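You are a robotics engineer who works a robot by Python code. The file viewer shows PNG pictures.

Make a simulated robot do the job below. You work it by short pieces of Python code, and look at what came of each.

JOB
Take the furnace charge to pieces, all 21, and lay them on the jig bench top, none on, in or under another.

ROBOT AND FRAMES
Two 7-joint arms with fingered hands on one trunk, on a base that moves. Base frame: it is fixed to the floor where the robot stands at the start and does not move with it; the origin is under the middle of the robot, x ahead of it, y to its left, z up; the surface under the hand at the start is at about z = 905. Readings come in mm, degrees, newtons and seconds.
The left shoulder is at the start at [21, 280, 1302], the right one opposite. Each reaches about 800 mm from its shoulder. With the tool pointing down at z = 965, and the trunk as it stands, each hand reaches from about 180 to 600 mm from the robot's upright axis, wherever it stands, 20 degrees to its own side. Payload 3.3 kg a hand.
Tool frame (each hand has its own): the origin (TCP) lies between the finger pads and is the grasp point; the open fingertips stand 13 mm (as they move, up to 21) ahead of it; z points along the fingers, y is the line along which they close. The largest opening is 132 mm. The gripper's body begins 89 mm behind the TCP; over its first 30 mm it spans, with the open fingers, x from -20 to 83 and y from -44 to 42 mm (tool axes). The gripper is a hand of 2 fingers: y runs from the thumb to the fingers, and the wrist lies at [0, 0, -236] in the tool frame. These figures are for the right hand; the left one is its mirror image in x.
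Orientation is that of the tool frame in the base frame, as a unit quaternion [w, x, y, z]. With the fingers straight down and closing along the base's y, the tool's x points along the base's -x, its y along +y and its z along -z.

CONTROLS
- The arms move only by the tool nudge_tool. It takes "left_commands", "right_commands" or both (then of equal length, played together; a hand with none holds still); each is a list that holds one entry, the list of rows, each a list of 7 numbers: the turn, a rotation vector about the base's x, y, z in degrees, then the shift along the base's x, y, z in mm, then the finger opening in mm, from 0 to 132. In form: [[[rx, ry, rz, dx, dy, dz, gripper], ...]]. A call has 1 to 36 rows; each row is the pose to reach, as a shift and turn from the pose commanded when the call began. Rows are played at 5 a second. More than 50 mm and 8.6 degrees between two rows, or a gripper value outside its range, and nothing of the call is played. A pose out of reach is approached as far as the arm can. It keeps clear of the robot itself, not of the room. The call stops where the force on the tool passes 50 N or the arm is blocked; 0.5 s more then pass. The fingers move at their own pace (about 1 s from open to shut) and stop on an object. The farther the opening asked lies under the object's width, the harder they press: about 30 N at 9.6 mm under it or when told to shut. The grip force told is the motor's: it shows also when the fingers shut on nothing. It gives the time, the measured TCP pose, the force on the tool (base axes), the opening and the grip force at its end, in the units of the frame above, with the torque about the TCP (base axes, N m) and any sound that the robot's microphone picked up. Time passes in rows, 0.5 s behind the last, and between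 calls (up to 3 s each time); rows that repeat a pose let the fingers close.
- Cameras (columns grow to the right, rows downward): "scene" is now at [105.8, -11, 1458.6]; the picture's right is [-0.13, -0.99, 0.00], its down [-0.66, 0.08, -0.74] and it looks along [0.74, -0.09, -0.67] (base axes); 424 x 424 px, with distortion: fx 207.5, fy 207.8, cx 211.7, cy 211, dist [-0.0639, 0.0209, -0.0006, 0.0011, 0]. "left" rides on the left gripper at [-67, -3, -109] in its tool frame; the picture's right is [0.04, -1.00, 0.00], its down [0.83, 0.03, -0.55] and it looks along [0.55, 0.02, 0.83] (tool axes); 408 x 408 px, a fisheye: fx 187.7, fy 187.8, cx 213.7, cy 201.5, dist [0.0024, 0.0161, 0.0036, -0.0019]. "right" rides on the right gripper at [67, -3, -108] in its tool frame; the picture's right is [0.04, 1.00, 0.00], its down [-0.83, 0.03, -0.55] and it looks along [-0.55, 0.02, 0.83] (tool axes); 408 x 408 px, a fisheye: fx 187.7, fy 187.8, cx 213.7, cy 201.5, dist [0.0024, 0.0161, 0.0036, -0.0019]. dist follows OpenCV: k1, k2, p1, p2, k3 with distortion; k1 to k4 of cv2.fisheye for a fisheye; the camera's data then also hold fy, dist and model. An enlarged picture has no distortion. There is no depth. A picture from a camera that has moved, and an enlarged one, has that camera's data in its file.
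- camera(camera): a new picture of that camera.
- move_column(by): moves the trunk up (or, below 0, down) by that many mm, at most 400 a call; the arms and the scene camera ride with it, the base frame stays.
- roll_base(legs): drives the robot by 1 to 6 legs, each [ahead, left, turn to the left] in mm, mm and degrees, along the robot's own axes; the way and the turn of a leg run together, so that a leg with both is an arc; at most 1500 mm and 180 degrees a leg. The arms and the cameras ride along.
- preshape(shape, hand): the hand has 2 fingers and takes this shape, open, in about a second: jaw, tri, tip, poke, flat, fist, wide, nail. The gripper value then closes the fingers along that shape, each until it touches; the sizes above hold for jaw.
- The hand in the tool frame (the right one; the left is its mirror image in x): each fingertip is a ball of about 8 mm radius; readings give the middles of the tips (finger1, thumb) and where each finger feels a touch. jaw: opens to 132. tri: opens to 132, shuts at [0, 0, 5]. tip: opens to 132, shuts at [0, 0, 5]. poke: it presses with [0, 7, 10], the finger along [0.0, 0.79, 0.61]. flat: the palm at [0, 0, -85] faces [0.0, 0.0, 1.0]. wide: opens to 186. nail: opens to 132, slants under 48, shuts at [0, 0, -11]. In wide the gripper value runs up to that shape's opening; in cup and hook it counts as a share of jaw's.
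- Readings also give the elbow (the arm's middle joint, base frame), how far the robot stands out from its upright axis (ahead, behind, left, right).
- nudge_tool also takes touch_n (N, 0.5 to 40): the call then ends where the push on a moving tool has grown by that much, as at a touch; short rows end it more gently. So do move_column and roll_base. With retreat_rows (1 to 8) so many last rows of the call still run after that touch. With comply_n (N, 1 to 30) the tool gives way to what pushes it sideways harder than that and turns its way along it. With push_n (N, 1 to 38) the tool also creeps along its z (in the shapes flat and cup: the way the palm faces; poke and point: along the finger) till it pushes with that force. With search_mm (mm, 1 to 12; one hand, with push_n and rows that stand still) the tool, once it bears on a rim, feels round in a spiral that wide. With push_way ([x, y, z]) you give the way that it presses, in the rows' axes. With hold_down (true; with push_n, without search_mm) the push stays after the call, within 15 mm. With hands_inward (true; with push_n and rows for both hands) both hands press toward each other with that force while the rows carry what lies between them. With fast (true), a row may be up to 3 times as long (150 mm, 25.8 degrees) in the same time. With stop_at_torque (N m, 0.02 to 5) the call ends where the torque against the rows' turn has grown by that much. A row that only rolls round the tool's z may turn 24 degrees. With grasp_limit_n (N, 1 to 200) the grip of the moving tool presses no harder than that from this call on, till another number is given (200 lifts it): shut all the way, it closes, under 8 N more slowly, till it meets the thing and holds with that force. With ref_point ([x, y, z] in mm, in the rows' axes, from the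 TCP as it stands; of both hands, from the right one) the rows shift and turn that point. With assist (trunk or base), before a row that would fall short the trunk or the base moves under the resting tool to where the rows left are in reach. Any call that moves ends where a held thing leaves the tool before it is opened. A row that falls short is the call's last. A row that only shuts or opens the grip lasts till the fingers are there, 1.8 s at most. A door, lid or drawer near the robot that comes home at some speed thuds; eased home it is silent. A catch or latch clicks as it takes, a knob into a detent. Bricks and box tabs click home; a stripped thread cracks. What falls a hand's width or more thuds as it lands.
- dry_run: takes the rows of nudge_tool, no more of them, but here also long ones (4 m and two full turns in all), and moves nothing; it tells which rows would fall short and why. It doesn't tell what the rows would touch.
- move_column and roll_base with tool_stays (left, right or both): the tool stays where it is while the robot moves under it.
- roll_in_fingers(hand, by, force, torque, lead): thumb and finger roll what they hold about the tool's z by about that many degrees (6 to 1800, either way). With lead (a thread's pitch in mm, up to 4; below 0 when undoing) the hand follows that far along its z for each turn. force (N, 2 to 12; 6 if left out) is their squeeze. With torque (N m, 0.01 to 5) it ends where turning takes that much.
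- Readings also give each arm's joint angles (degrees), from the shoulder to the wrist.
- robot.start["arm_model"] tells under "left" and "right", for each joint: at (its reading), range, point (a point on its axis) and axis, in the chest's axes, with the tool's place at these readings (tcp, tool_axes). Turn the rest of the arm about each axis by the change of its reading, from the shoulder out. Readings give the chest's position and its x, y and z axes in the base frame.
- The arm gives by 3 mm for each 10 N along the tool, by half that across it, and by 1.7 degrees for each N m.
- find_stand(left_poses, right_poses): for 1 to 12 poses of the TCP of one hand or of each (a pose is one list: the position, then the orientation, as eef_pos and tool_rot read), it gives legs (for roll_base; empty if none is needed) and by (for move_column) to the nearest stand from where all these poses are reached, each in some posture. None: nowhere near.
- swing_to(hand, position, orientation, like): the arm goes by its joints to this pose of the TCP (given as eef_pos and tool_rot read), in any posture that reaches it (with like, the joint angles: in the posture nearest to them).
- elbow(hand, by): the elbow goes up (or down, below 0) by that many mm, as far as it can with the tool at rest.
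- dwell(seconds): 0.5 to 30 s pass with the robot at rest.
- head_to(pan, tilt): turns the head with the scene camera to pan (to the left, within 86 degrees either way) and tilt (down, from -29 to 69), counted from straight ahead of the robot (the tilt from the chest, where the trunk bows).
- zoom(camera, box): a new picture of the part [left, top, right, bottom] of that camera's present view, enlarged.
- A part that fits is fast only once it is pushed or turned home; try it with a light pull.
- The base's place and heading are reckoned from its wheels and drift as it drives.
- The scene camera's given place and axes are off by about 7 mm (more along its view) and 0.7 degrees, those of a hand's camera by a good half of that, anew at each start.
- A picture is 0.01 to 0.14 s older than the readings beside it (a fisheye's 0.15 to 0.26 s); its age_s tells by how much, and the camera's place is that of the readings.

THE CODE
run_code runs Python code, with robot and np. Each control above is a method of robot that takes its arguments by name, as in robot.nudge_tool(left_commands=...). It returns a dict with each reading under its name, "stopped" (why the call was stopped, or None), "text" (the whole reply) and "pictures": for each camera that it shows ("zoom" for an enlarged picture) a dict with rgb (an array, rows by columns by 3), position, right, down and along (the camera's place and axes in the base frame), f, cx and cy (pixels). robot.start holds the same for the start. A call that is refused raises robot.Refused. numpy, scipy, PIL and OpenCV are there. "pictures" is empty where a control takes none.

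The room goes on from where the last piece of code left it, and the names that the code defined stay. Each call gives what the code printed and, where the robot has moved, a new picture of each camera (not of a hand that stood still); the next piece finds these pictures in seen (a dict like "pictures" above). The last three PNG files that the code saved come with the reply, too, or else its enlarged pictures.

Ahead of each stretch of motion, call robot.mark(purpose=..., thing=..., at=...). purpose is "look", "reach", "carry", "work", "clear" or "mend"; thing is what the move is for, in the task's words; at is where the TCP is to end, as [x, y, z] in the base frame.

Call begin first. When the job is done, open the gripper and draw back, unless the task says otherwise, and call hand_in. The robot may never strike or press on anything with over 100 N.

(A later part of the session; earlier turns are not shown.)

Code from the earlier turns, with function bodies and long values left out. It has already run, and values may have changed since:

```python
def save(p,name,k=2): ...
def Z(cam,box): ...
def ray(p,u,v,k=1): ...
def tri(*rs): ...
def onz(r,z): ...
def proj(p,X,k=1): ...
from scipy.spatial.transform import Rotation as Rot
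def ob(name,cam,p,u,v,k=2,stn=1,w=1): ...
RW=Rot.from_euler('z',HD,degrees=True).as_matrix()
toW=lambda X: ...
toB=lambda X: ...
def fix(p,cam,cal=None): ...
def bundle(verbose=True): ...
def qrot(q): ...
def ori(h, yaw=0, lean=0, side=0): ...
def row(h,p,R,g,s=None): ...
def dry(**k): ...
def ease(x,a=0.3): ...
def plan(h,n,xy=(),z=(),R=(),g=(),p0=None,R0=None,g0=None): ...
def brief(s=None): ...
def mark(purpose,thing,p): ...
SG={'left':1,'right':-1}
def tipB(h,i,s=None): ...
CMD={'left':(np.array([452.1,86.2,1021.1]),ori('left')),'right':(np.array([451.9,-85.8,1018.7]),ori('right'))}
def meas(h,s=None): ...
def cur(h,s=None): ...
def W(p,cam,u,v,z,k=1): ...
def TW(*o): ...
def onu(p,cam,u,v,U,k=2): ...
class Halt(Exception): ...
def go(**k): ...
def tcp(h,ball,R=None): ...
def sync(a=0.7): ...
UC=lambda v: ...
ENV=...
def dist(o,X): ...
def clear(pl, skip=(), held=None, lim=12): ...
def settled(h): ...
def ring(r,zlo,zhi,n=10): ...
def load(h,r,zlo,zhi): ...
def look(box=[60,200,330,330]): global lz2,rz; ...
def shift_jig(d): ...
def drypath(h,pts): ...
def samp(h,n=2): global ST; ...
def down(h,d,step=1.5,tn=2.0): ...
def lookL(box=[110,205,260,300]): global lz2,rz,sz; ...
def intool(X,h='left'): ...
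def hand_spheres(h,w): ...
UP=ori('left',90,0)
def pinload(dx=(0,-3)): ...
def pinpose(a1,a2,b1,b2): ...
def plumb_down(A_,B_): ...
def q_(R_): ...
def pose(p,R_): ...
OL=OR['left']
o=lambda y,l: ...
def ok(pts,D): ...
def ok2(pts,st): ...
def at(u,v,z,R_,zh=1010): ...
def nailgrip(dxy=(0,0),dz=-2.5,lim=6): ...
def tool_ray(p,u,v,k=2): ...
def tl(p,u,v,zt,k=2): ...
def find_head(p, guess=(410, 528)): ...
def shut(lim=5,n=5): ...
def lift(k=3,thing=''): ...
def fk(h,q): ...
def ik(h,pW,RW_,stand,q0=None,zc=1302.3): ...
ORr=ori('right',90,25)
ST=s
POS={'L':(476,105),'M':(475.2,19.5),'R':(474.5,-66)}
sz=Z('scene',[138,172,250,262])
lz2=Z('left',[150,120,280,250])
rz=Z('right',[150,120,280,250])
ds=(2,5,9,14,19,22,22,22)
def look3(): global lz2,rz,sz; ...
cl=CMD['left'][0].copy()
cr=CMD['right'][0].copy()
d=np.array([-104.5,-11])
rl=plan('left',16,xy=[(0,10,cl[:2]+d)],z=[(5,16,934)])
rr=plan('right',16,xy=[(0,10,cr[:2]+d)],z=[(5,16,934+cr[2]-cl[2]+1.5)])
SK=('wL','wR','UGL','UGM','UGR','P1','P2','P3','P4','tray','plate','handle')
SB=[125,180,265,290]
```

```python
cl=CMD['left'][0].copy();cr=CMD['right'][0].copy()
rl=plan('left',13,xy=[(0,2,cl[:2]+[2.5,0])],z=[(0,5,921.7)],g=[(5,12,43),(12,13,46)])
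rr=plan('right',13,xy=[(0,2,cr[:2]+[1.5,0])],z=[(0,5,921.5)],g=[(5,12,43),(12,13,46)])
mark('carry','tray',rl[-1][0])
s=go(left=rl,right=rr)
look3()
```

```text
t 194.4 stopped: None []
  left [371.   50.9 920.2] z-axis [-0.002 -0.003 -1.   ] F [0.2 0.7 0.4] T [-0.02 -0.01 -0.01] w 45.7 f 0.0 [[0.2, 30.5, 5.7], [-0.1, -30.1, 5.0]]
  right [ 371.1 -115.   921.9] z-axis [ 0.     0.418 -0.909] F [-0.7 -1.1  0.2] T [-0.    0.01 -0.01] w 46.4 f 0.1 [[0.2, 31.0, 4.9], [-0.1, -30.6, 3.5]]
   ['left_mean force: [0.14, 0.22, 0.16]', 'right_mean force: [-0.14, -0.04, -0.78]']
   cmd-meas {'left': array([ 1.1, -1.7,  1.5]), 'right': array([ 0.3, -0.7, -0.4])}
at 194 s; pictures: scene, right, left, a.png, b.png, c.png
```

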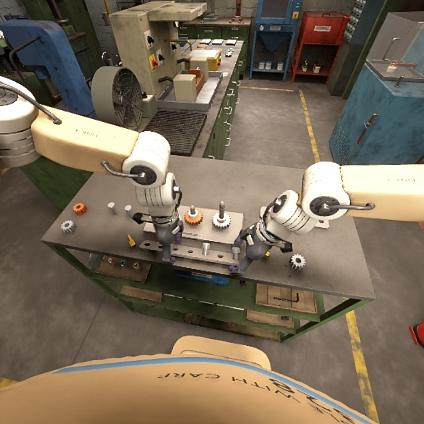

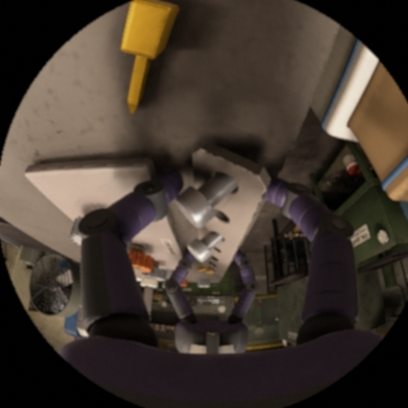

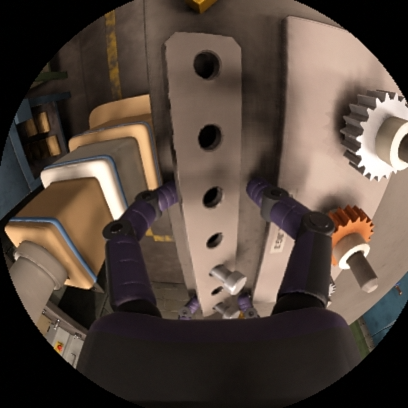

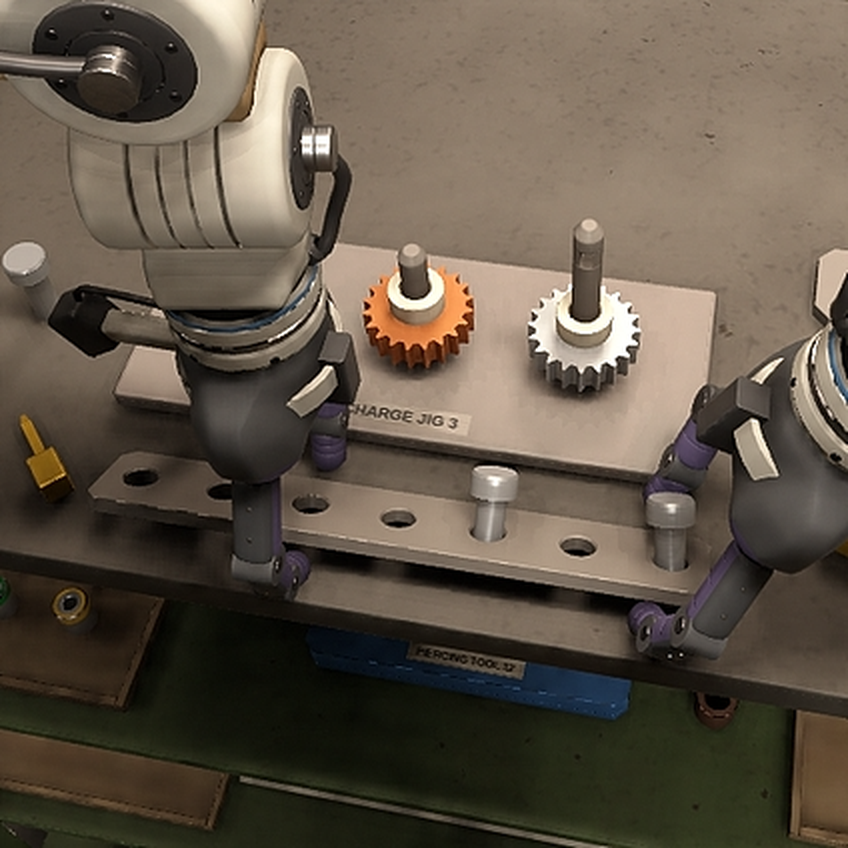

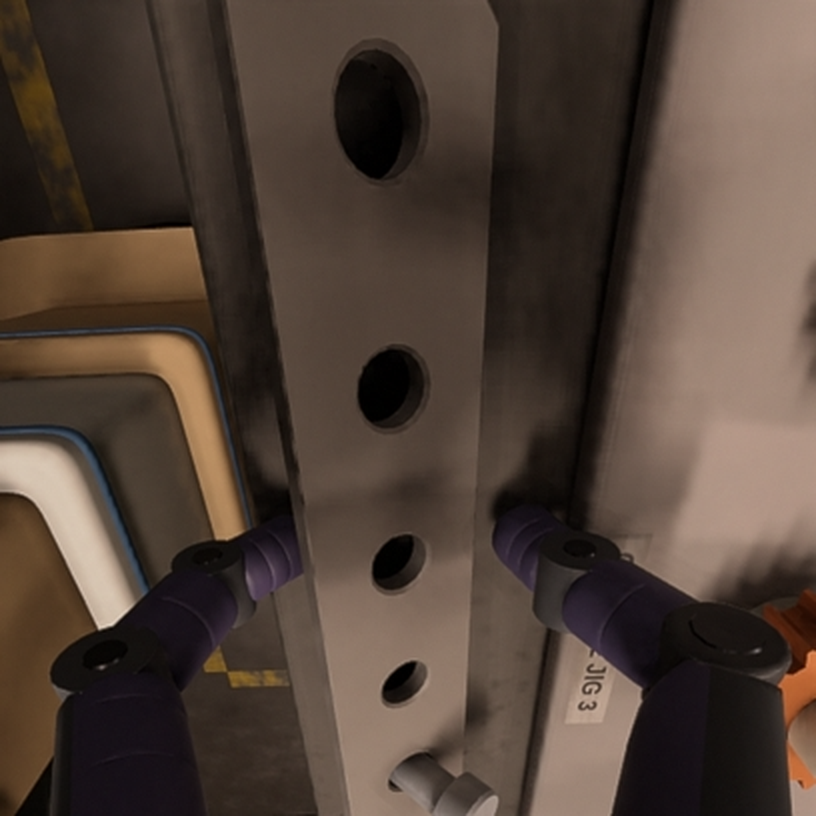

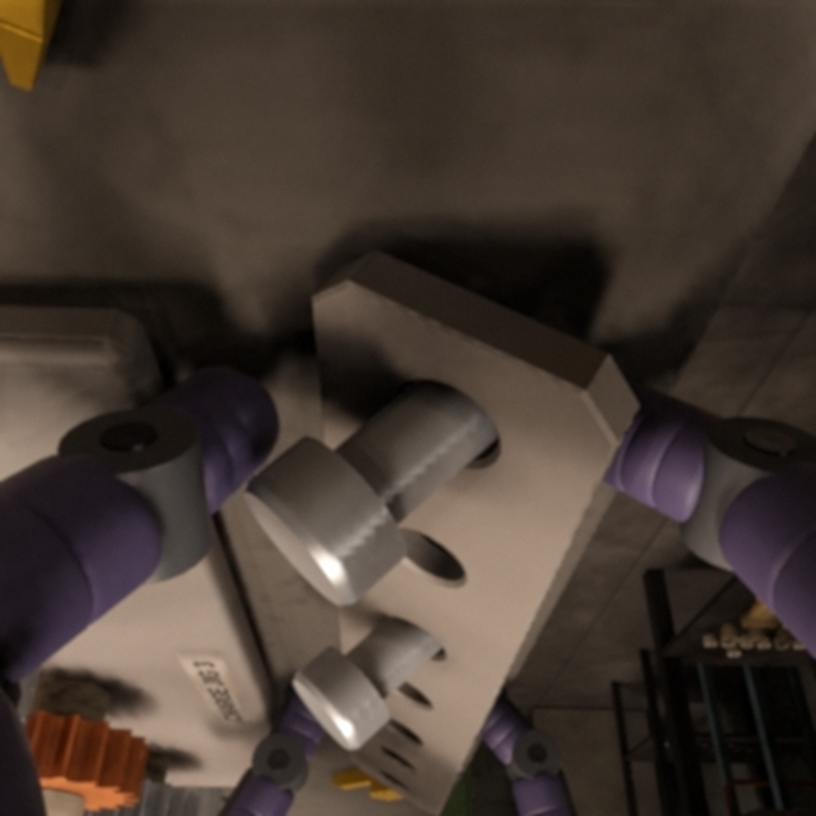

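```python
s2=Z('scene',[195,236,249,290]);save(s2,'a.png',2)
r2=Z('right',[160,135,290,265]);save(r2,'b.png',2)
l2=Z('left',[180,240,270,330]);save(l2,'c.png',2)
print(settled('left'),settled('right'))
```

```text
[372.1  53.1 921.4] [ 371.1 -115.   923. ]
at 194 s; pictures: a.png, b.png, c.png
```

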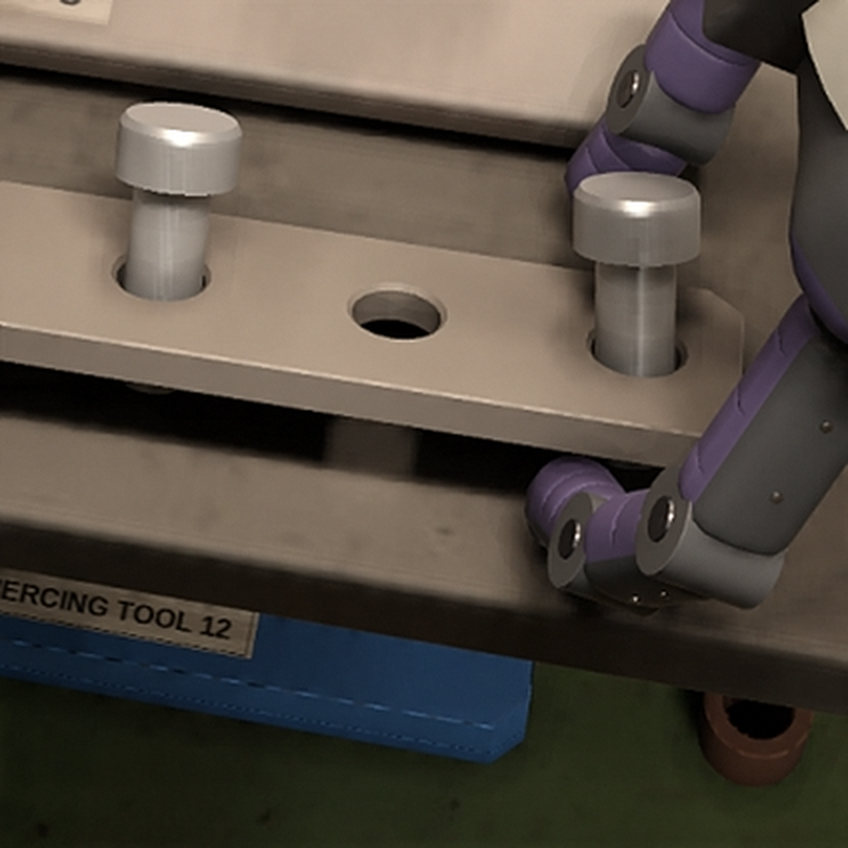

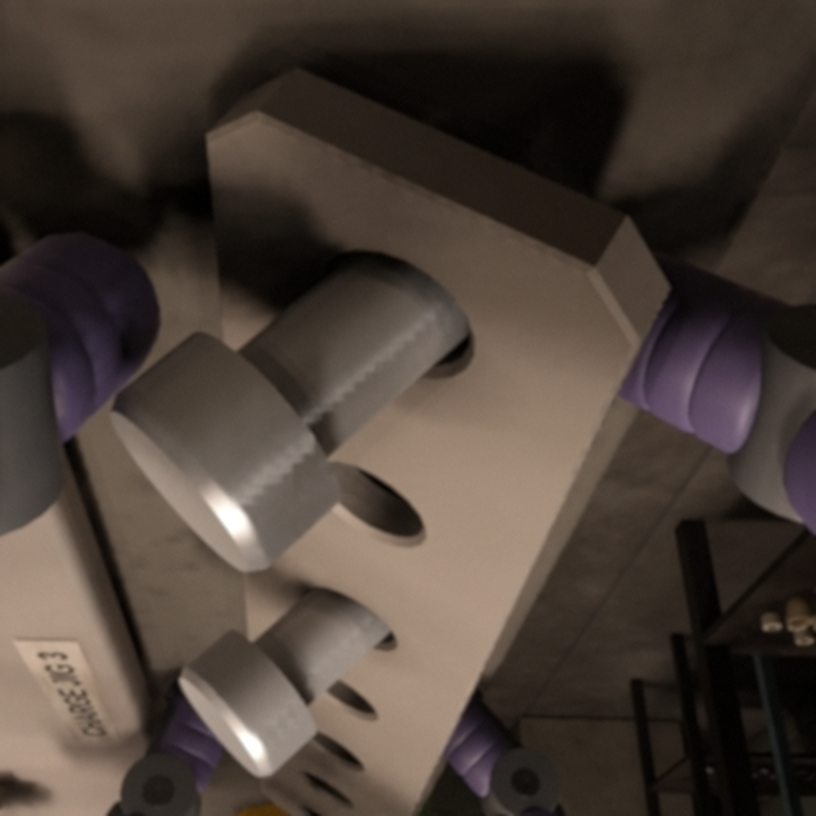

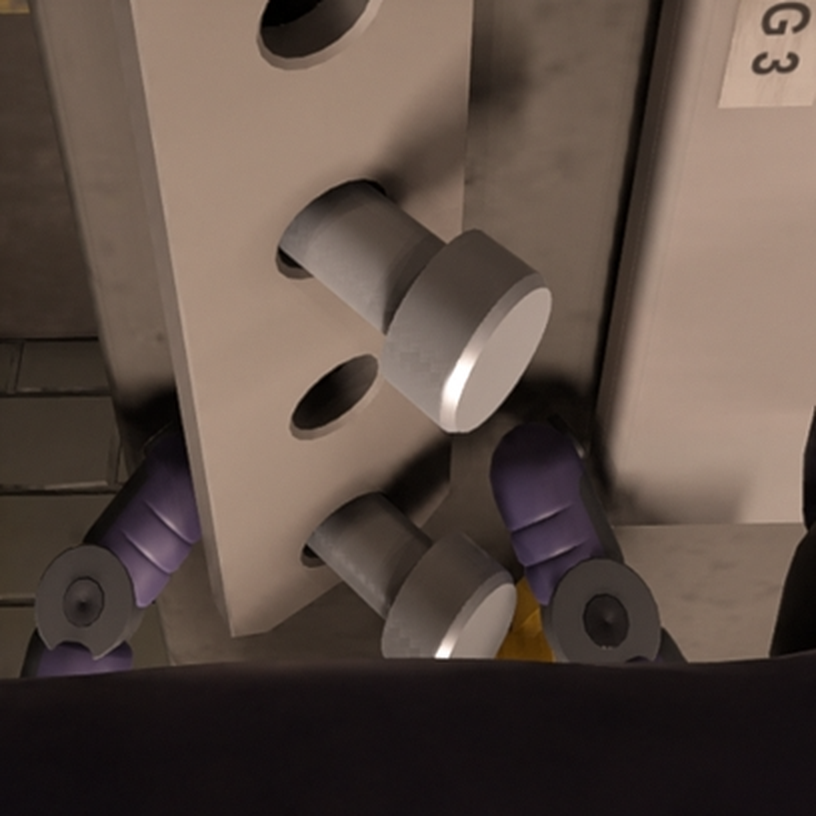

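```python
print('P3 top',TW((s2,'scene',182,119,2),(l2,'left',503,358,2)),TW((s2,'scene',182,119,2),(l2,'left',503,358,2),(r2,'right',218,722,2)))
print('P4 top',TW((s2,'scene',637,187,2),(r2,'right',175,487,2)))
print('hole P3',TW((s2,'scene',162,277,2),(l2,'left',331,229,2)))
print('hole R',TW((s2,'scene',397,311,2),(l2,'left',334,397,2),(r2,'right',373,503,2)))
print('hole P4',TW((s2,'scene',637,349,2),(r2,'right',398,313,2)))
print('far corner top',TW((s2,'scene',709,289,2),(r2,'right',208,135,2)),TW((s2,'scene',743,316,2),(r2,'right',259,113,2)))
vv=-134
def onv(p,cam,u,v,V,k=2):
    o,d=ray(fix(p,cam),u,v,k); o=toW(o); d=d@RW
    return o+d*(V-o[1])/d[1]
for nm,q in dict(ft=(208,135),nt=(640,345),nb=(670,288)).items(): print(nm,onv(r2,'right',*q,-133))
for nm,q in dict(ft=(259,113),fb=(298,68),nt=(594,267),nb=(628,214)).items(): print('end',nm,onv(r2,'right',*q,-139))
print('bench edge',W(s2,'scene',0,520,905.5,2),W(s2,'scene',500,590,905.5,2),W(l2,'left',115,420,905.5,2),W(l2,'left',45,100,905.5,2))
print('base edge',W(l2,'left',668,10,915,2),W(l2,'left',605,500,915,2))
```

```text
P3 top (array([392.3, -36.1, 939.8]), array([0.1, 0.1])) (array([391.8, -35.8, 940.4]), array([0.3, 0.6, 0.6]))
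P4 top (array([ 390.7, -117.6,  941.2]), array([0.1, 0.1]))
hole P3 (array([370.7, -35.8, 920.7]), array([0.1, 0.1]))
hole R (array([369.6, -78. , 921.9]), array([0.7, 0.7, 0.8]))
hole P4 (array([ 369.3, -121.1,  922.5]), array([0.1, 0.1]))
far corner top (array([ 388.8, -133.1,  910.8]), array([0.4, 0.4])) (array([ 383.2, -139.3,  913.9]), array([0., 0.]))
ft [ 388.5 -133.   910.4]
nt [ 349.4 -133.   934.4]
nb [ 345.8 -133.   928. ]
end ft [ 383.3 -139.   913.6]
end fb [ 379.8 -139.   907.4]
end nt [ 354.5 -139.   930.8]
end nb [ 350.8 -139.   924.7]
bench edge [327.4 -14.4 905.5] [ 329.1 -102.5  905.5] [ 329.  -112.2  905.5] [329.8 -25.5 905.5]
base edge [414.9  -0.8 915. ] [ 417.3 -124.9  915. ]
at 194 s; pictures: none, as the robot has not moved
```

```python
def reach(p,R,st,h='left'):
    best=None
    for q7 in (-30,-120,60):
        q0=np.array(ST[h+'_joint angles']);q0[6]=q7
        q,e,m,j=ik(h,p,R,st,q0)
        v=m if e<0.5 else -e
        if best is None or v>best: best=v
        if v>0: break
    return round(best)
for st in [(-21,-247,-15),(-21,-190,-15),(-21,-140,-15)]:
    print(st)
    for u in (650,585,480,380):
        print('  u',u,[reach((u,v,920),OL,st) for v in (-380,-310,-240,-180,-110,-40,30,100,170,240,310)])
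    print('  pins',[reach(p,ori('left',180,l),st) for p in [(388,-36,937),(388,-118,937)] for l in (-20,-10,0,25)])
    print('  posts',[reach(p,R,st) for p,R in [((474,-66,930),OL),((474,-66,1050),OL),((476,105,930),OL),((476,105,1050),OL),((475,20,930),ori('left',135,0)),((475,20,1030),ori('left',135,0))]])
```

```text
(-21, -247, -15)
  u 650 [-89, -65, -48, -37, -31, -32, -39, -52, -70, -93, -121]
  u 585 [-44, -19, 0, 15, 22, 18, 8, -6, -26, -51, -81]
  u 480 [17, 32, 35, 32, 30, 30, 30, 30, 26, 5, -22]
  u 380 [28, 34, 35, 35, 30, 30, 30, 30, 27, 22, 13]
  pins [18, 20, 21, 10, 20, 23, 22, 10]
  posts [30, 28, 30, 12, 21, 14]
(-21, -190, -15)
  u 650 [-112, -84, -62, -47, -36, -31, -33, -41, -55, -74, -98]
  u 585 [-69, -39, -15, 0, 17, 22, 17, 6, -9, -30, -57]
  u 480 [-5, 21, 32, 35, 30, 30, 30, 30, 30, 25, 3]
  u 380 [15, 31, 34, 35, 34, 30, 30, 30, 30, 26, 21]
  pins [20, 22, 21, 14, 20, 21, 16, 17]
  posts [30, 30, 30, 18, 22, 17]
(-21, -140, -15)
  u 650 [-135, -103, -77, -59, -43, -34, -31, -34, -44, -60, -80]
  u 585 [-93, -60, -32, -12, 7, 20, 21, 14, 2, -14, -37]
  u 480 [-35, 5, 26, 33, 35, 30, 30, 30, 30, 29, 19]
  u 380 [-1, 20, 34, 34, 35, 32, 30, 30, 30, 30, 25]
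  pins [21, 17, 19, 17, 11, 15, 15, 17]
  posts [31, 30, 30, 23, 22, 19]
at 194 s; pictures: none, as the robot has not moved
```

```python
_dist0=dist
def dist(o,X):
    if o[0]=='o':   # oriented box: centre, Rot, half sizes
        d=np.abs(o[2].inv().apply(X-o[1]))-o[3]
        return np.linalg.norm(np.maximum(d,0),axis=1)+np.minimum(d.max(1),0)
    if o[0]=='y':   # cylinder p0,p1,r
        a=np.array(o[2],float)-o[1];L=np.linalg.norm(a);a/=L;Y=X-(np.array(o[1],float)+o[2])/2;t=Y@a
        d=np.c_[np.linalg.norm(Y-np.outer(t,a),axis=1)-o[3],np.abs(t)-L/2]
        return np.linalg.norm(np.maximum(d,0),axis=1)+np.minimum(d.max(1),0)
    return _dist0(o,X)
for k in ('UGL','UGM','UGR','tray','P3','P4'): ENV.pop(k,None)
ENV['base']=('b',np.array([476,20,911.]),[59.5,150,6.5])
for k,(u,v) in POS.items():
    ENV['post'+k]=('c',u,v,7.5,917,993.7 if k=='M' else 1027);ENV['G'+k]=('c',u,v,29,934,951);ENV['S'+k]=('c',u,v,15,951,966);ENV['s'+k]=('c',u,v,15,917,934)
ENV['UGL']=('c',390,410,23,905,930);ENV['UGM']=('c',463,417,23,905,930);ENV['UGR']=('c',387,-290,23,905,930)
ENV['wR']=('y',[398,-212,912],[416,-160,910],12);ENV['wL']=('y',[364,176,912],[402,211,910],13)
ENV['plate']=('b',np.array([545.5,-295,910]),[25,125,5])
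ENV['tray']=('o',np.array([367.2,7.5,919.5]),Rot.from_euler('y',31,degrees=True),[23,146.5,3.5])
ax=np.array([np.sin(np.radians(47.5)),0,np.cos(np.radians(47.5))])
for k,t in dict(P3=np.array([392.1,-36,940.]),P4=np.array([390.7,-118,941.2])).items():
    ENV[k+'h']=('y',t-10.5*ax,t,11);ENV[k+'s']=('y',t-47.5*ax,t,7)
cl=CMD['left'][0].copy();cr=CMD['right'][0].copy()
U180=ori('left',180,0)
rl=plan('left',18,xy=[(0,1.5,cl[:2]+[-3.5,0]),(5,16,(387,-36))],z=[(0.5,7,1000)],g=[(0,2,57),(8,14,44)],R=[(5,18,U180)])
rr=plan('right',18,xy=[(0,4,cr[:2]+[-1,-30]),(4,17,(380,-420))],z=[(2,11,1060)],g=[(0,3,52),(3,6,60)])
clear({'left':rl,'right':rr},lim=10)
go(left=rl,right=rr,only_check=True)
for a,b in list(zip(rl,rr))[:8]: print(a[0],a[2],b[0],b[2])
```

```text
{('left', 'bench'): (3.3, 1), ('left', 'base'): (2.8, 1), ('left', 'tray'): (2.1, 1), ('right', 'bench'): (3.2, 2), ('right', 'base'): (2.0, 2), ('right', 'wR'): (8.1, 3), ('right', 'tray'): (1.8, 4), ('right', 'P4h'): (2.9, 1), ('right', 'P4s'): (3.0, 1), ('hands', ''): (128.7, 1)}
left max step 17.20879120879124 8.144796380090513
right max step 36.185168578425404 0.0
['every row is in reach', 'left fingertips at the last pose, as now bent (base frame): [[511.0, 38.0, 994.0], [529.0, 97.0, 994.0]]']
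[369.5  49.2 922.8] 51.5 [ 371.3 -120.2  921.5] 48.0
[368.6  49.2 931.6] 57.0 [ 370.9 -130.7  921.5] 50.0
[368.6  49.2 947.9] 57.0 [ 370.5 -141.2  925.6] 52.0
[368.6  49.2 965.2] 57.0 [ 370.4 -145.7  937.8] 54.666666666666664
[368.6  49.2 982.4] 57.0 [ 370.5 -149.6  957.8] 57.333333333333336
[369.   47.5 995.6] 57.0 [ 370.9 -161.1  979.8] 60.0
[ 370.    42.5 1000. ] 57.0 [ 371.6 -180.5 1001.7] 60.0
[ 371.9   34.1 1000. ] 57.0 [ 372.6 -207.5 1023.7] 60.0
at 194 s; pictures: scene
```

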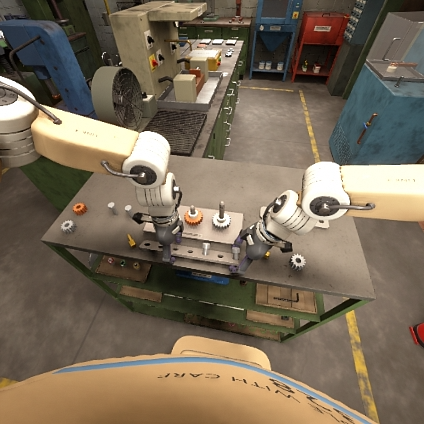

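```python
rl=plan('left',18,xy=[(0,1.5,cl[:2]+[-3.5,0]),(6,14,(378,52))],z=[(0.5,7,1005)],g=[(0,2,57),(8,14,40)],R=[(4,18,ori('left',192,0))])
rr=plan('right',18,xy=[(0,4,cr[:2]+[-1,-30]),(4,17,(400,-380))],z=[(2,11,1060)],g=[(0,3,52),(3,6,60)])
clear({'left':rl,'right':rr},lim=4)
mark('clear','tray',rl[-1][0])
go(left=rl,right=rr)
mark('reach','pin',[391,-122,1005])
dl=Rot.from_euler('z',7.5,degrees=True).apply([-21,-70,0]);print(dl)
s=robot.roll_base(legs=[[float(dl[0]),float(dl[1]),-15]]);ST=s
print(s['stopped'],s['robot x, y, heading'],toW(np.r_[s['robot x, y, heading'][:2],0]))
for h in SG: CMD[h]=meas(h);print(h,CMD[h][0],s[h+'_joint angles'])
mark('look','pin',CMD['left'][0])
s=robot.head_to(pan=28,tilt=50);ST=s
```

```text
{('left', 'bench'): (3.3, 1), ('left', 'base'): (2.8, 1), ('left', 'tray'): (2.1, 1), ('right', 'bench'): (3.2, 2), ('right', 'base'): (2.0, 2), ('right', 'tray'): (1.8, 4), ('right', 'P4h'): (2.9, 1), ('right', 'P4s'): (3.0, 1), ('hands', ''): (128.7, 1)}
t 199.2 stopped: None []
  left [ 377.    53.7 1005.2] z-axis [ 0.001  0.004 -1.   ] F [ 0.3 -0.2 -0.2] T [0.   0.   0.02] w 40.5 f 0.0 [[-0.7, 27.2, 4.5], [-0.1, -27.8, 3.2]]
  right [ 400.9 -379.7 1061.2] z-axis [ 0.003  0.421 -0.907] F [-0.2  0.1  0. ] T [0. 0. 0.] w 59.8 f 0.2 [[0.0, 37.6, 4.7], [-0.3, -38.8, 5.2]]
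   cmd-meas {'left': array([ 1. , -1.7, -0.2]), 'right': array([-0.9, -0.3, -1.2])}
[-11.7 -72.1   0. ]
None [83.8, 36.6, -31.7] [ -22.4 -190.2    0. ]
left [ 388.3 -119.8 1004.9] [106.5, 19.9, -112.5, 103.8, -70.3, 10.6, 94.8]
right [ 298.7 -544.1 1060.1] [111.1, 51.3, -113.0, 101.8, -60.1, 26.3, -34.4]
at 202 s; pictures: scene, right, left
```

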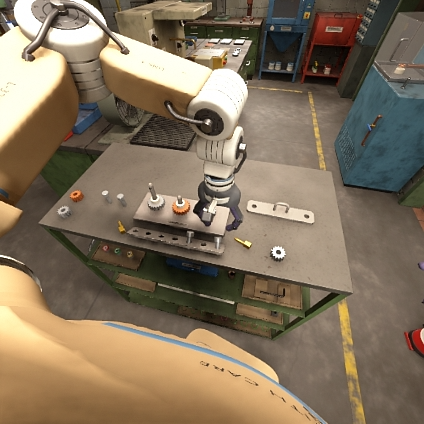

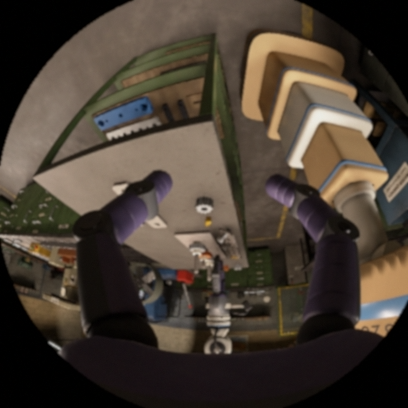

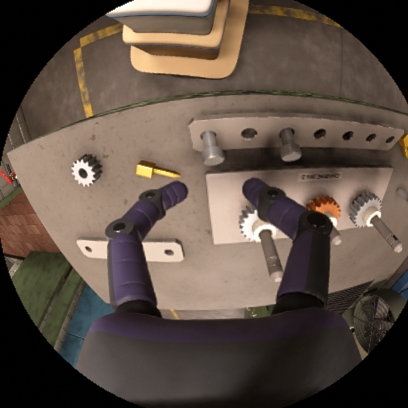

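```python
sz=Z('scene',[178,215,232,269]);save(sz,'a.png',2)
lz2=Z('left',[175,100,315,200]);save(lz2,'b.png',2)
s3=Z('scene',[120,165,240,270]);save(s3,'c.png',2)
print(settled('left'))
```

```text
[ 388.2 -117.5 1006.6]
at 202 s; pictures: a.png, b.png, c.png
```

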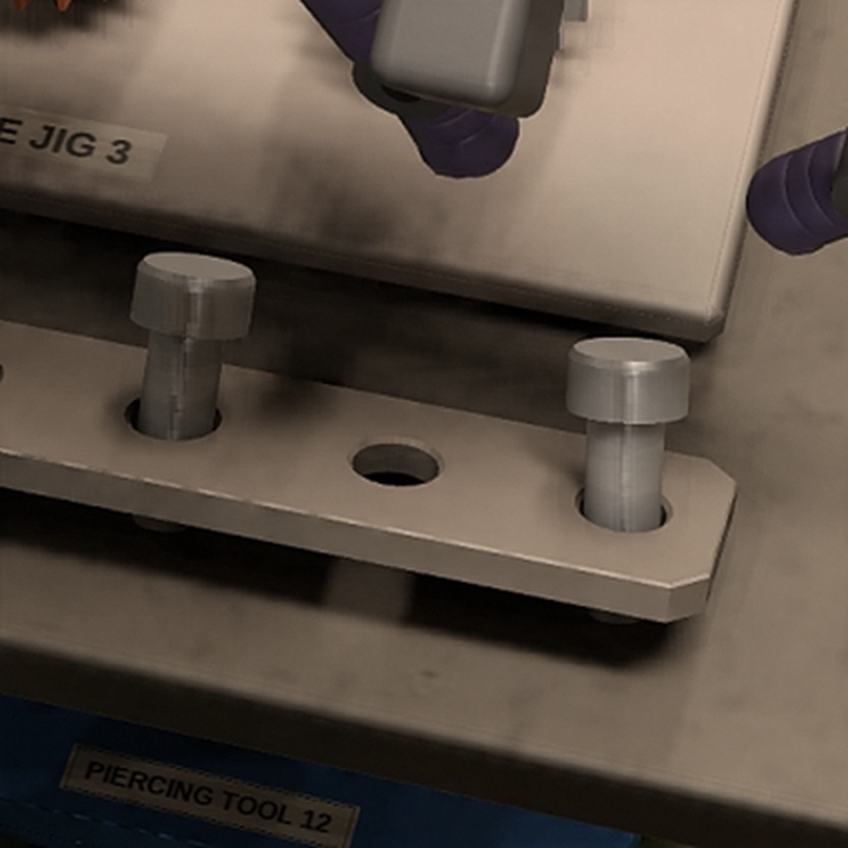

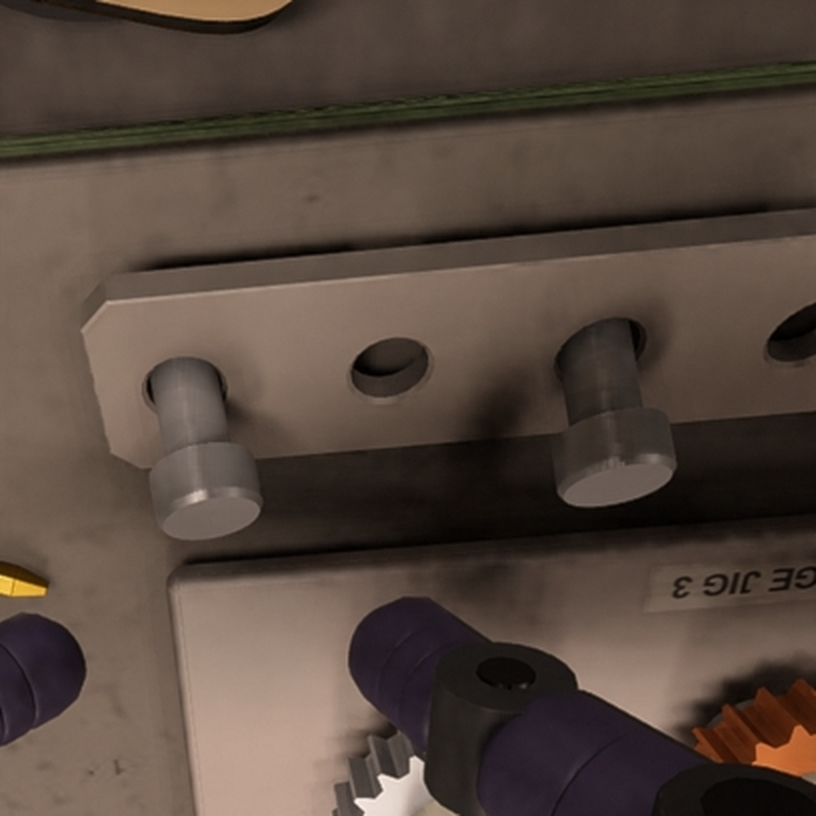

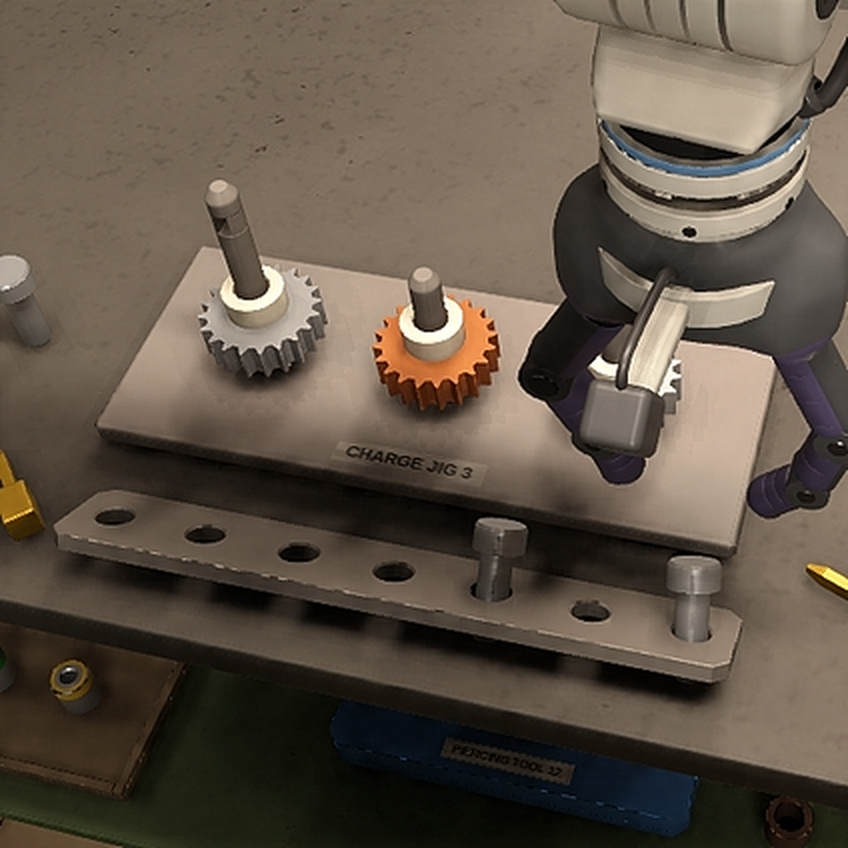

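```python
print('P4',W(sz,'scene',629,349,941.2,2),W(lz2,'left',210,519,941.2,2),TW((sz,'scene',629,349,2),(lz2,'left',210,519,2)))
print('P3',W(sz,'scene',197,266,940,2),W(lz2,'left',617,484,940,2),TW((sz,'scene',197,266,2),(lz2,'left',617,484,2)))
print('hole4',W(sz,'scene',623,508,922,2),W(lz2,'left',184,387,922,2))
print('holeR',W(sz,'scene',396,461,921.8,2),W(lz2,'left',390,371,921.8,2))
print('hole3',W(sz,'scene',173,415,921.5,2),W(lz2,'left',600,351,921.5,2))
print('posts',W(s3,'scene',219,187,1027,2),W(s3,'scene',423,274,993.7,2),W(s3,'scene',423,274,991,2))
print(np.degrees((CMD['left'][1]*U180.inv()).as_rotvec()))
off=np.array([-1,-.85,0]);zt=settled('left')[2]-941.2
print('P4 in tool',tl(lz2,210,519,zt)-off)
```

```text
P4 [ 390.3 -118.8  941.2] [ 388.7 -117.6  941.2] (array([ 388.6, -118.3,  942.9]), array([0.9, 0.9]))
P3 [391.9 -36.7 940. ] [389.6 -35.2 940. ] (array([385.5, -39.8, 950.5]), array([0., 0.]))
hole4 [ 368.8 -122.1  922. ] [ 366.8 -120.9  922. ]
holeR [369.7 -79.4 921.8] [367.7 -78.1 921.8]
hole3 [370.7 -36.4 921.5] [367.9 -35.1 921.5]
posts [ 476.  103. 1027.] [474.6  17.4 993.7] [477.   18.6 991. ]
[ 0.2 -0.1 -3. ]
P4 in tool [ 1.4  1.4 65.4]
at 202 s; pictures: none, as the robot has not moved
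```

```python
R4=ori('left',188.7,-22);print(R4.apply([0,0,-1]))
ball=np.array([385.2,-119.6,937.2]);p=tcp('left',ball,R4)
rl=plan('left',7,xy=[(0,4,p[:2]+[4,0]),(4,7,p[:2])],z=[(0,7,p[2])],R=[(0,5,R4)],g=[(0,5,36)])
clear({'left':rl},lim=15)
mark('reach','pin',p)
go(left=rl)
def look2(sb,lb=[150,120,280,250]):
    global sz,lz2
    sz=Z('scene',sb);save(sz,'a.png',2);lz2=Z('left',lb);save(lz2,'b.png',2)
look2([190,212,244,266]);print(settled('left'),p)
```

```text
[0.4 0.1 0.9]
{('left', 'tray'): (10.1, 7), ('left', 'P4h'): (4.8, 7), ('left', 'P4s'): (8.8, 7), ('hands', ''): (362.7, 1)}
t 204.5 stopped: None []
  left [ 387.8 -120.1  941.1] z-axis [-0.371 -0.058 -0.927] F [ 0.8 -0.9 -0.1] T [0.   0.   0.02] w 35.2 f 0.1 [[0.1, 25.6, 4.8], [-0.3, -27.3, 4.5]]
  right [ 300.1 -543.2 1059.4] z-axis [ 0.112  0.405 -0.907] F [-0.3 -0.7 -0.6] T [-0.02  0.   -0.05] w 59.8 f 0.0 [[0.0, 37.6, 4.7], [-0.3, -38.8, 5.2]]
   cmd-meas {'left': array([-0.8,  0.8,  0.5])}
[ 387.1 -118.1  941.5] [ 386.9 -119.3  941.6]
at 205 s; pictures: scene, left, a.png, b.png
```

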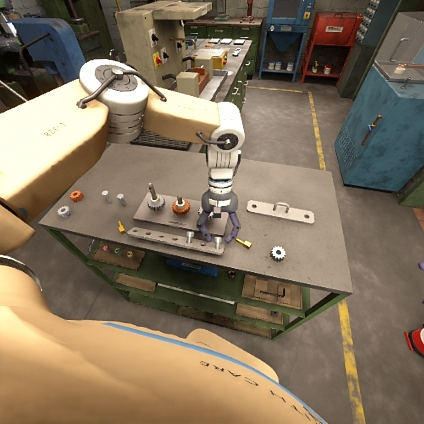

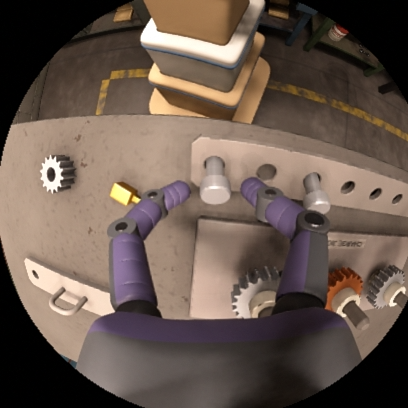

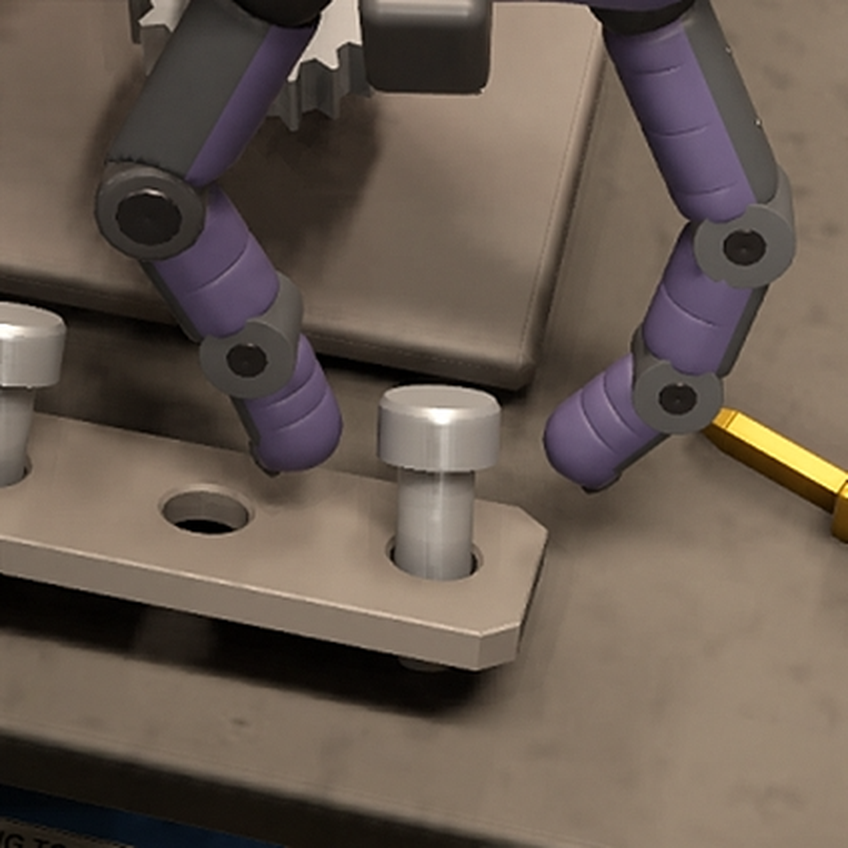

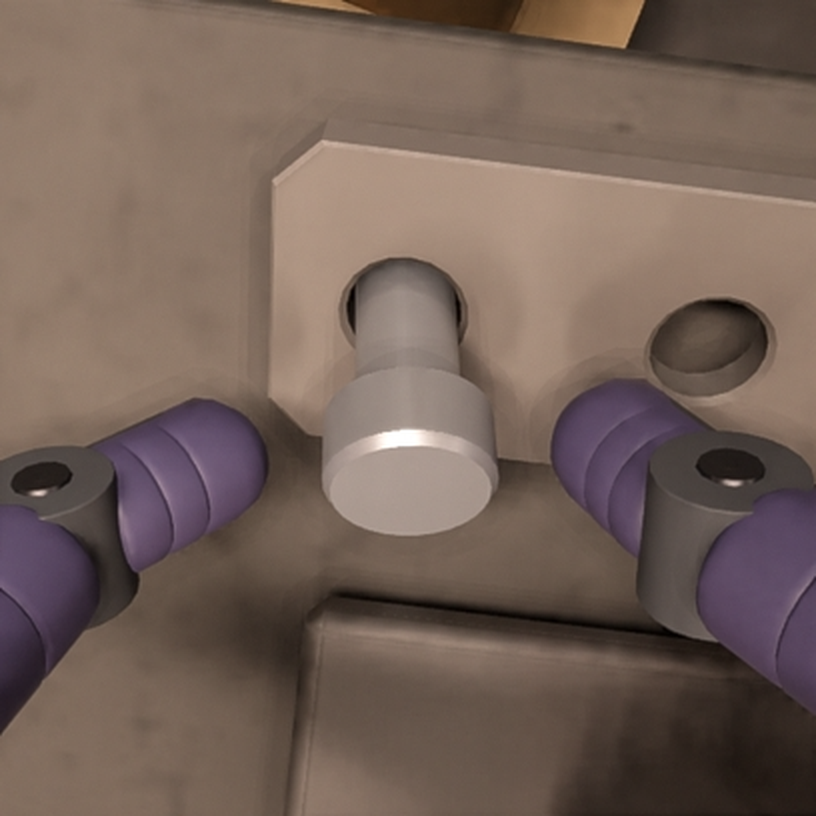

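```python
b1=TW((sz,'scene',590,441,2),(lz2,'left',210,459,2));b2=TW((sz,'scene',298,428,2),(lz2,'left',610,441,2))
t=TW((sz,'scene',440,403,2),(lz2,'left',411,489,2));h=TW((sz,'scene',435,559,2),(lz2,'left',404,312,2))
print(b1,b2,t,h,np.linalg.norm(b1[0]-b2[0]))
m=(b1[0]+b2[0])/2;a=np.array([0.741,0.114,0.662]);n=np.cross(a,[0.15,-0.99,0]);n*=np.sign(n[2])
print('mid',m,'axial',(m-t[0])@a,'n',(m-t[0])@n,n, 'axis',(t[0]-h[0])/np.linalg.norm(t[0]-h[0]),np.linalg.norm(t[0]-h[0]))
print(settled('left')+CMD['left'][1].apply([0,0,4.65]))
```

```text
(array([ 388.7, -144.7,  936.3]), array([2., 2.])) (array([378.9, -94.4, 941.2]), array([0.7, 0.7])) (array([ 387.6, -118.2,  943.4]), array([1.1, 1.1])) (array([ 366.9, -121.6,  924.5]), array([1.1, 1.1])) 51.49278683592181
mid [ 383.8 -119.5  938.8] axial -6.010109549358665 n -0.8420512948386242 [-0.7 -0.1  0.8] axis [0.7 0.1 0.7] 28.22353278850691
[ 385.4 -118.4  937.2]
at 205 s; pictures: none, as the robot has not moved
```

```python
p=CMD['left'][0]+1.0*n
mark('reach','pin',p)
s=go(left=[(p,R4,27),(p,R4,14),(p,R4,14),(p,R4,14)],grasp_limit_n=6)
look2([190,212,244,266]);print(settled('left'))
```

```text
t 205.8 stopped: None []
  left [ 385.6 -118.6  942.1] z-axis [-0.371 -0.058 -0.927] F [ 0.6 -0.7  0.9] T [ 0.02  0.01 -0.01] w 20.9 f 6.3 [[-0.3, 17.0, 4.0], [-0.5, -18.0, 4.3]]
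  right [ 300.1 -543.1 1059.4] z-axis [ 0.112  0.405 -0.907] F [ 0.1 -0.3  0. ] T [ 0.   -0.04 -0.02] w 59.8 f 0.0 [[0.0, 37.6, 4.7], [-0.3, -38.8, 5.2]]
   ['left_mean force: [0.31, -0.1, 0.37]', 'left_touch: [[0.3, 11.6, 3.8], [-1.1, -10.6, 3.6]]', 'right_mean force: [-0.1, -0.19, -0.19]']
   cmd-meas {'left': array([ 0.6, -0.8,  0.2])}
[ 386.6 -118.4  943. ]
at 206 s; pictures: scene, left, a.png, b.png
```

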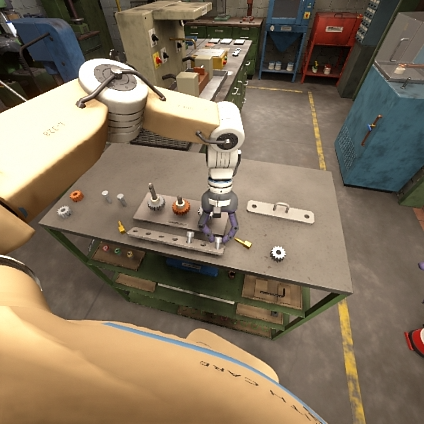

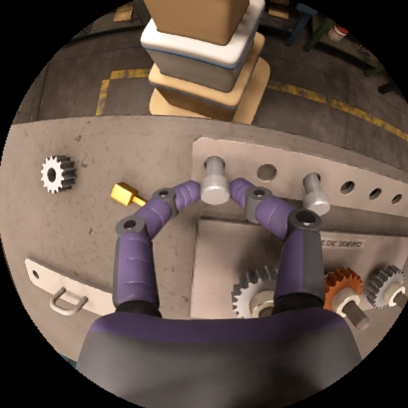

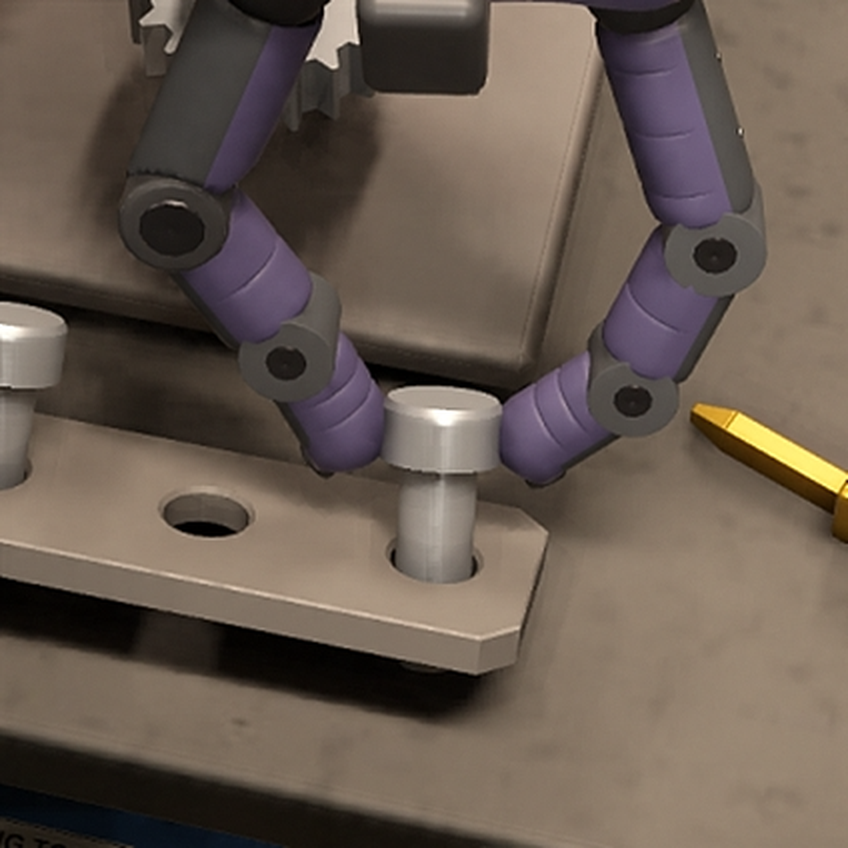

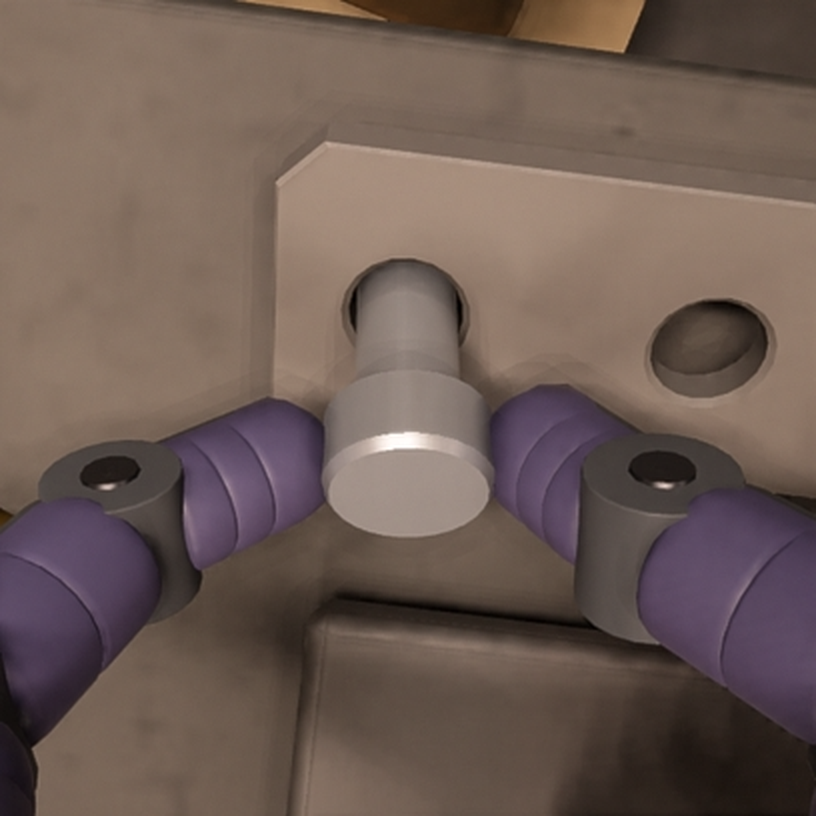

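```python
def swing_rows(H,a,axis,seq,g):
    c,R0=CMD['left'];out=[]
    for deg,pull in seq:
        Q=Rot.from_rotvec(np.radians(deg)*axis)
        out.append((H+Q.apply(c-H+pull*a),Q*R0,g))
    return out
a=np.array([0.741,0.10,0.664]);a/=np.linalg.norm(a);axis=np.cross(a,[0,0,1]);axis/=np.linalg.norm(axis)
ball=CMD['left'][0]+R4.apply([0,0,4.2]);H=ball-25.5*a;print(H,axis)
rl=swing_rows(H,a,axis,[(4,0.8),(9,2.5),(13,6),(14,12),(14,20),(15,29),(18,36)],14)
clear({'left':rl},skip=('P4h','P4s'),lim=15)
mark('carry','pin',rl[-1][0])
s=go(left=rl)
look2([185,195,255,265]);print(settled('left'))
```

```text
[ 365.8 -122.2  921.5] [ 0.1 -1.   0. ]
{('left', 'tray'): (11.7, 1), ('hands', ''): (378.0, 7)}
t 207.6 stopped: None []
  left [ 395.3 -119.4  979.7] z-axis [-0.069 -0.022 -0.997] F [-0.1  0.3 -0.1] T [ 0.02  0.01 -0.04] w 20.1 f 6.2 [[0.4, 16.8, 5.2], [0.2, -17.1, 3.5]]
  right [ 299.8 -543.2 1059.5] z-axis [ 0.112  0.405 -0.907] F [ 0.1  0.2 -0.4] T [-0.04 -0.02 -0.03] w 59.8 f 0.1 [[0.0, 37.6, 4.7], [-0.3, -38.8, 5.2]]
   ['left_touch: [[-0.6, 10.7, 5.3], [-1.4, -11.5, 3.7]]']
   cmd-meas {'left': array([ 1.7,  1.5, -1. ])}
[ 394.9 -117.1  979.9]
at 208 s; pictures: scene, left, a.png, b.png
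```

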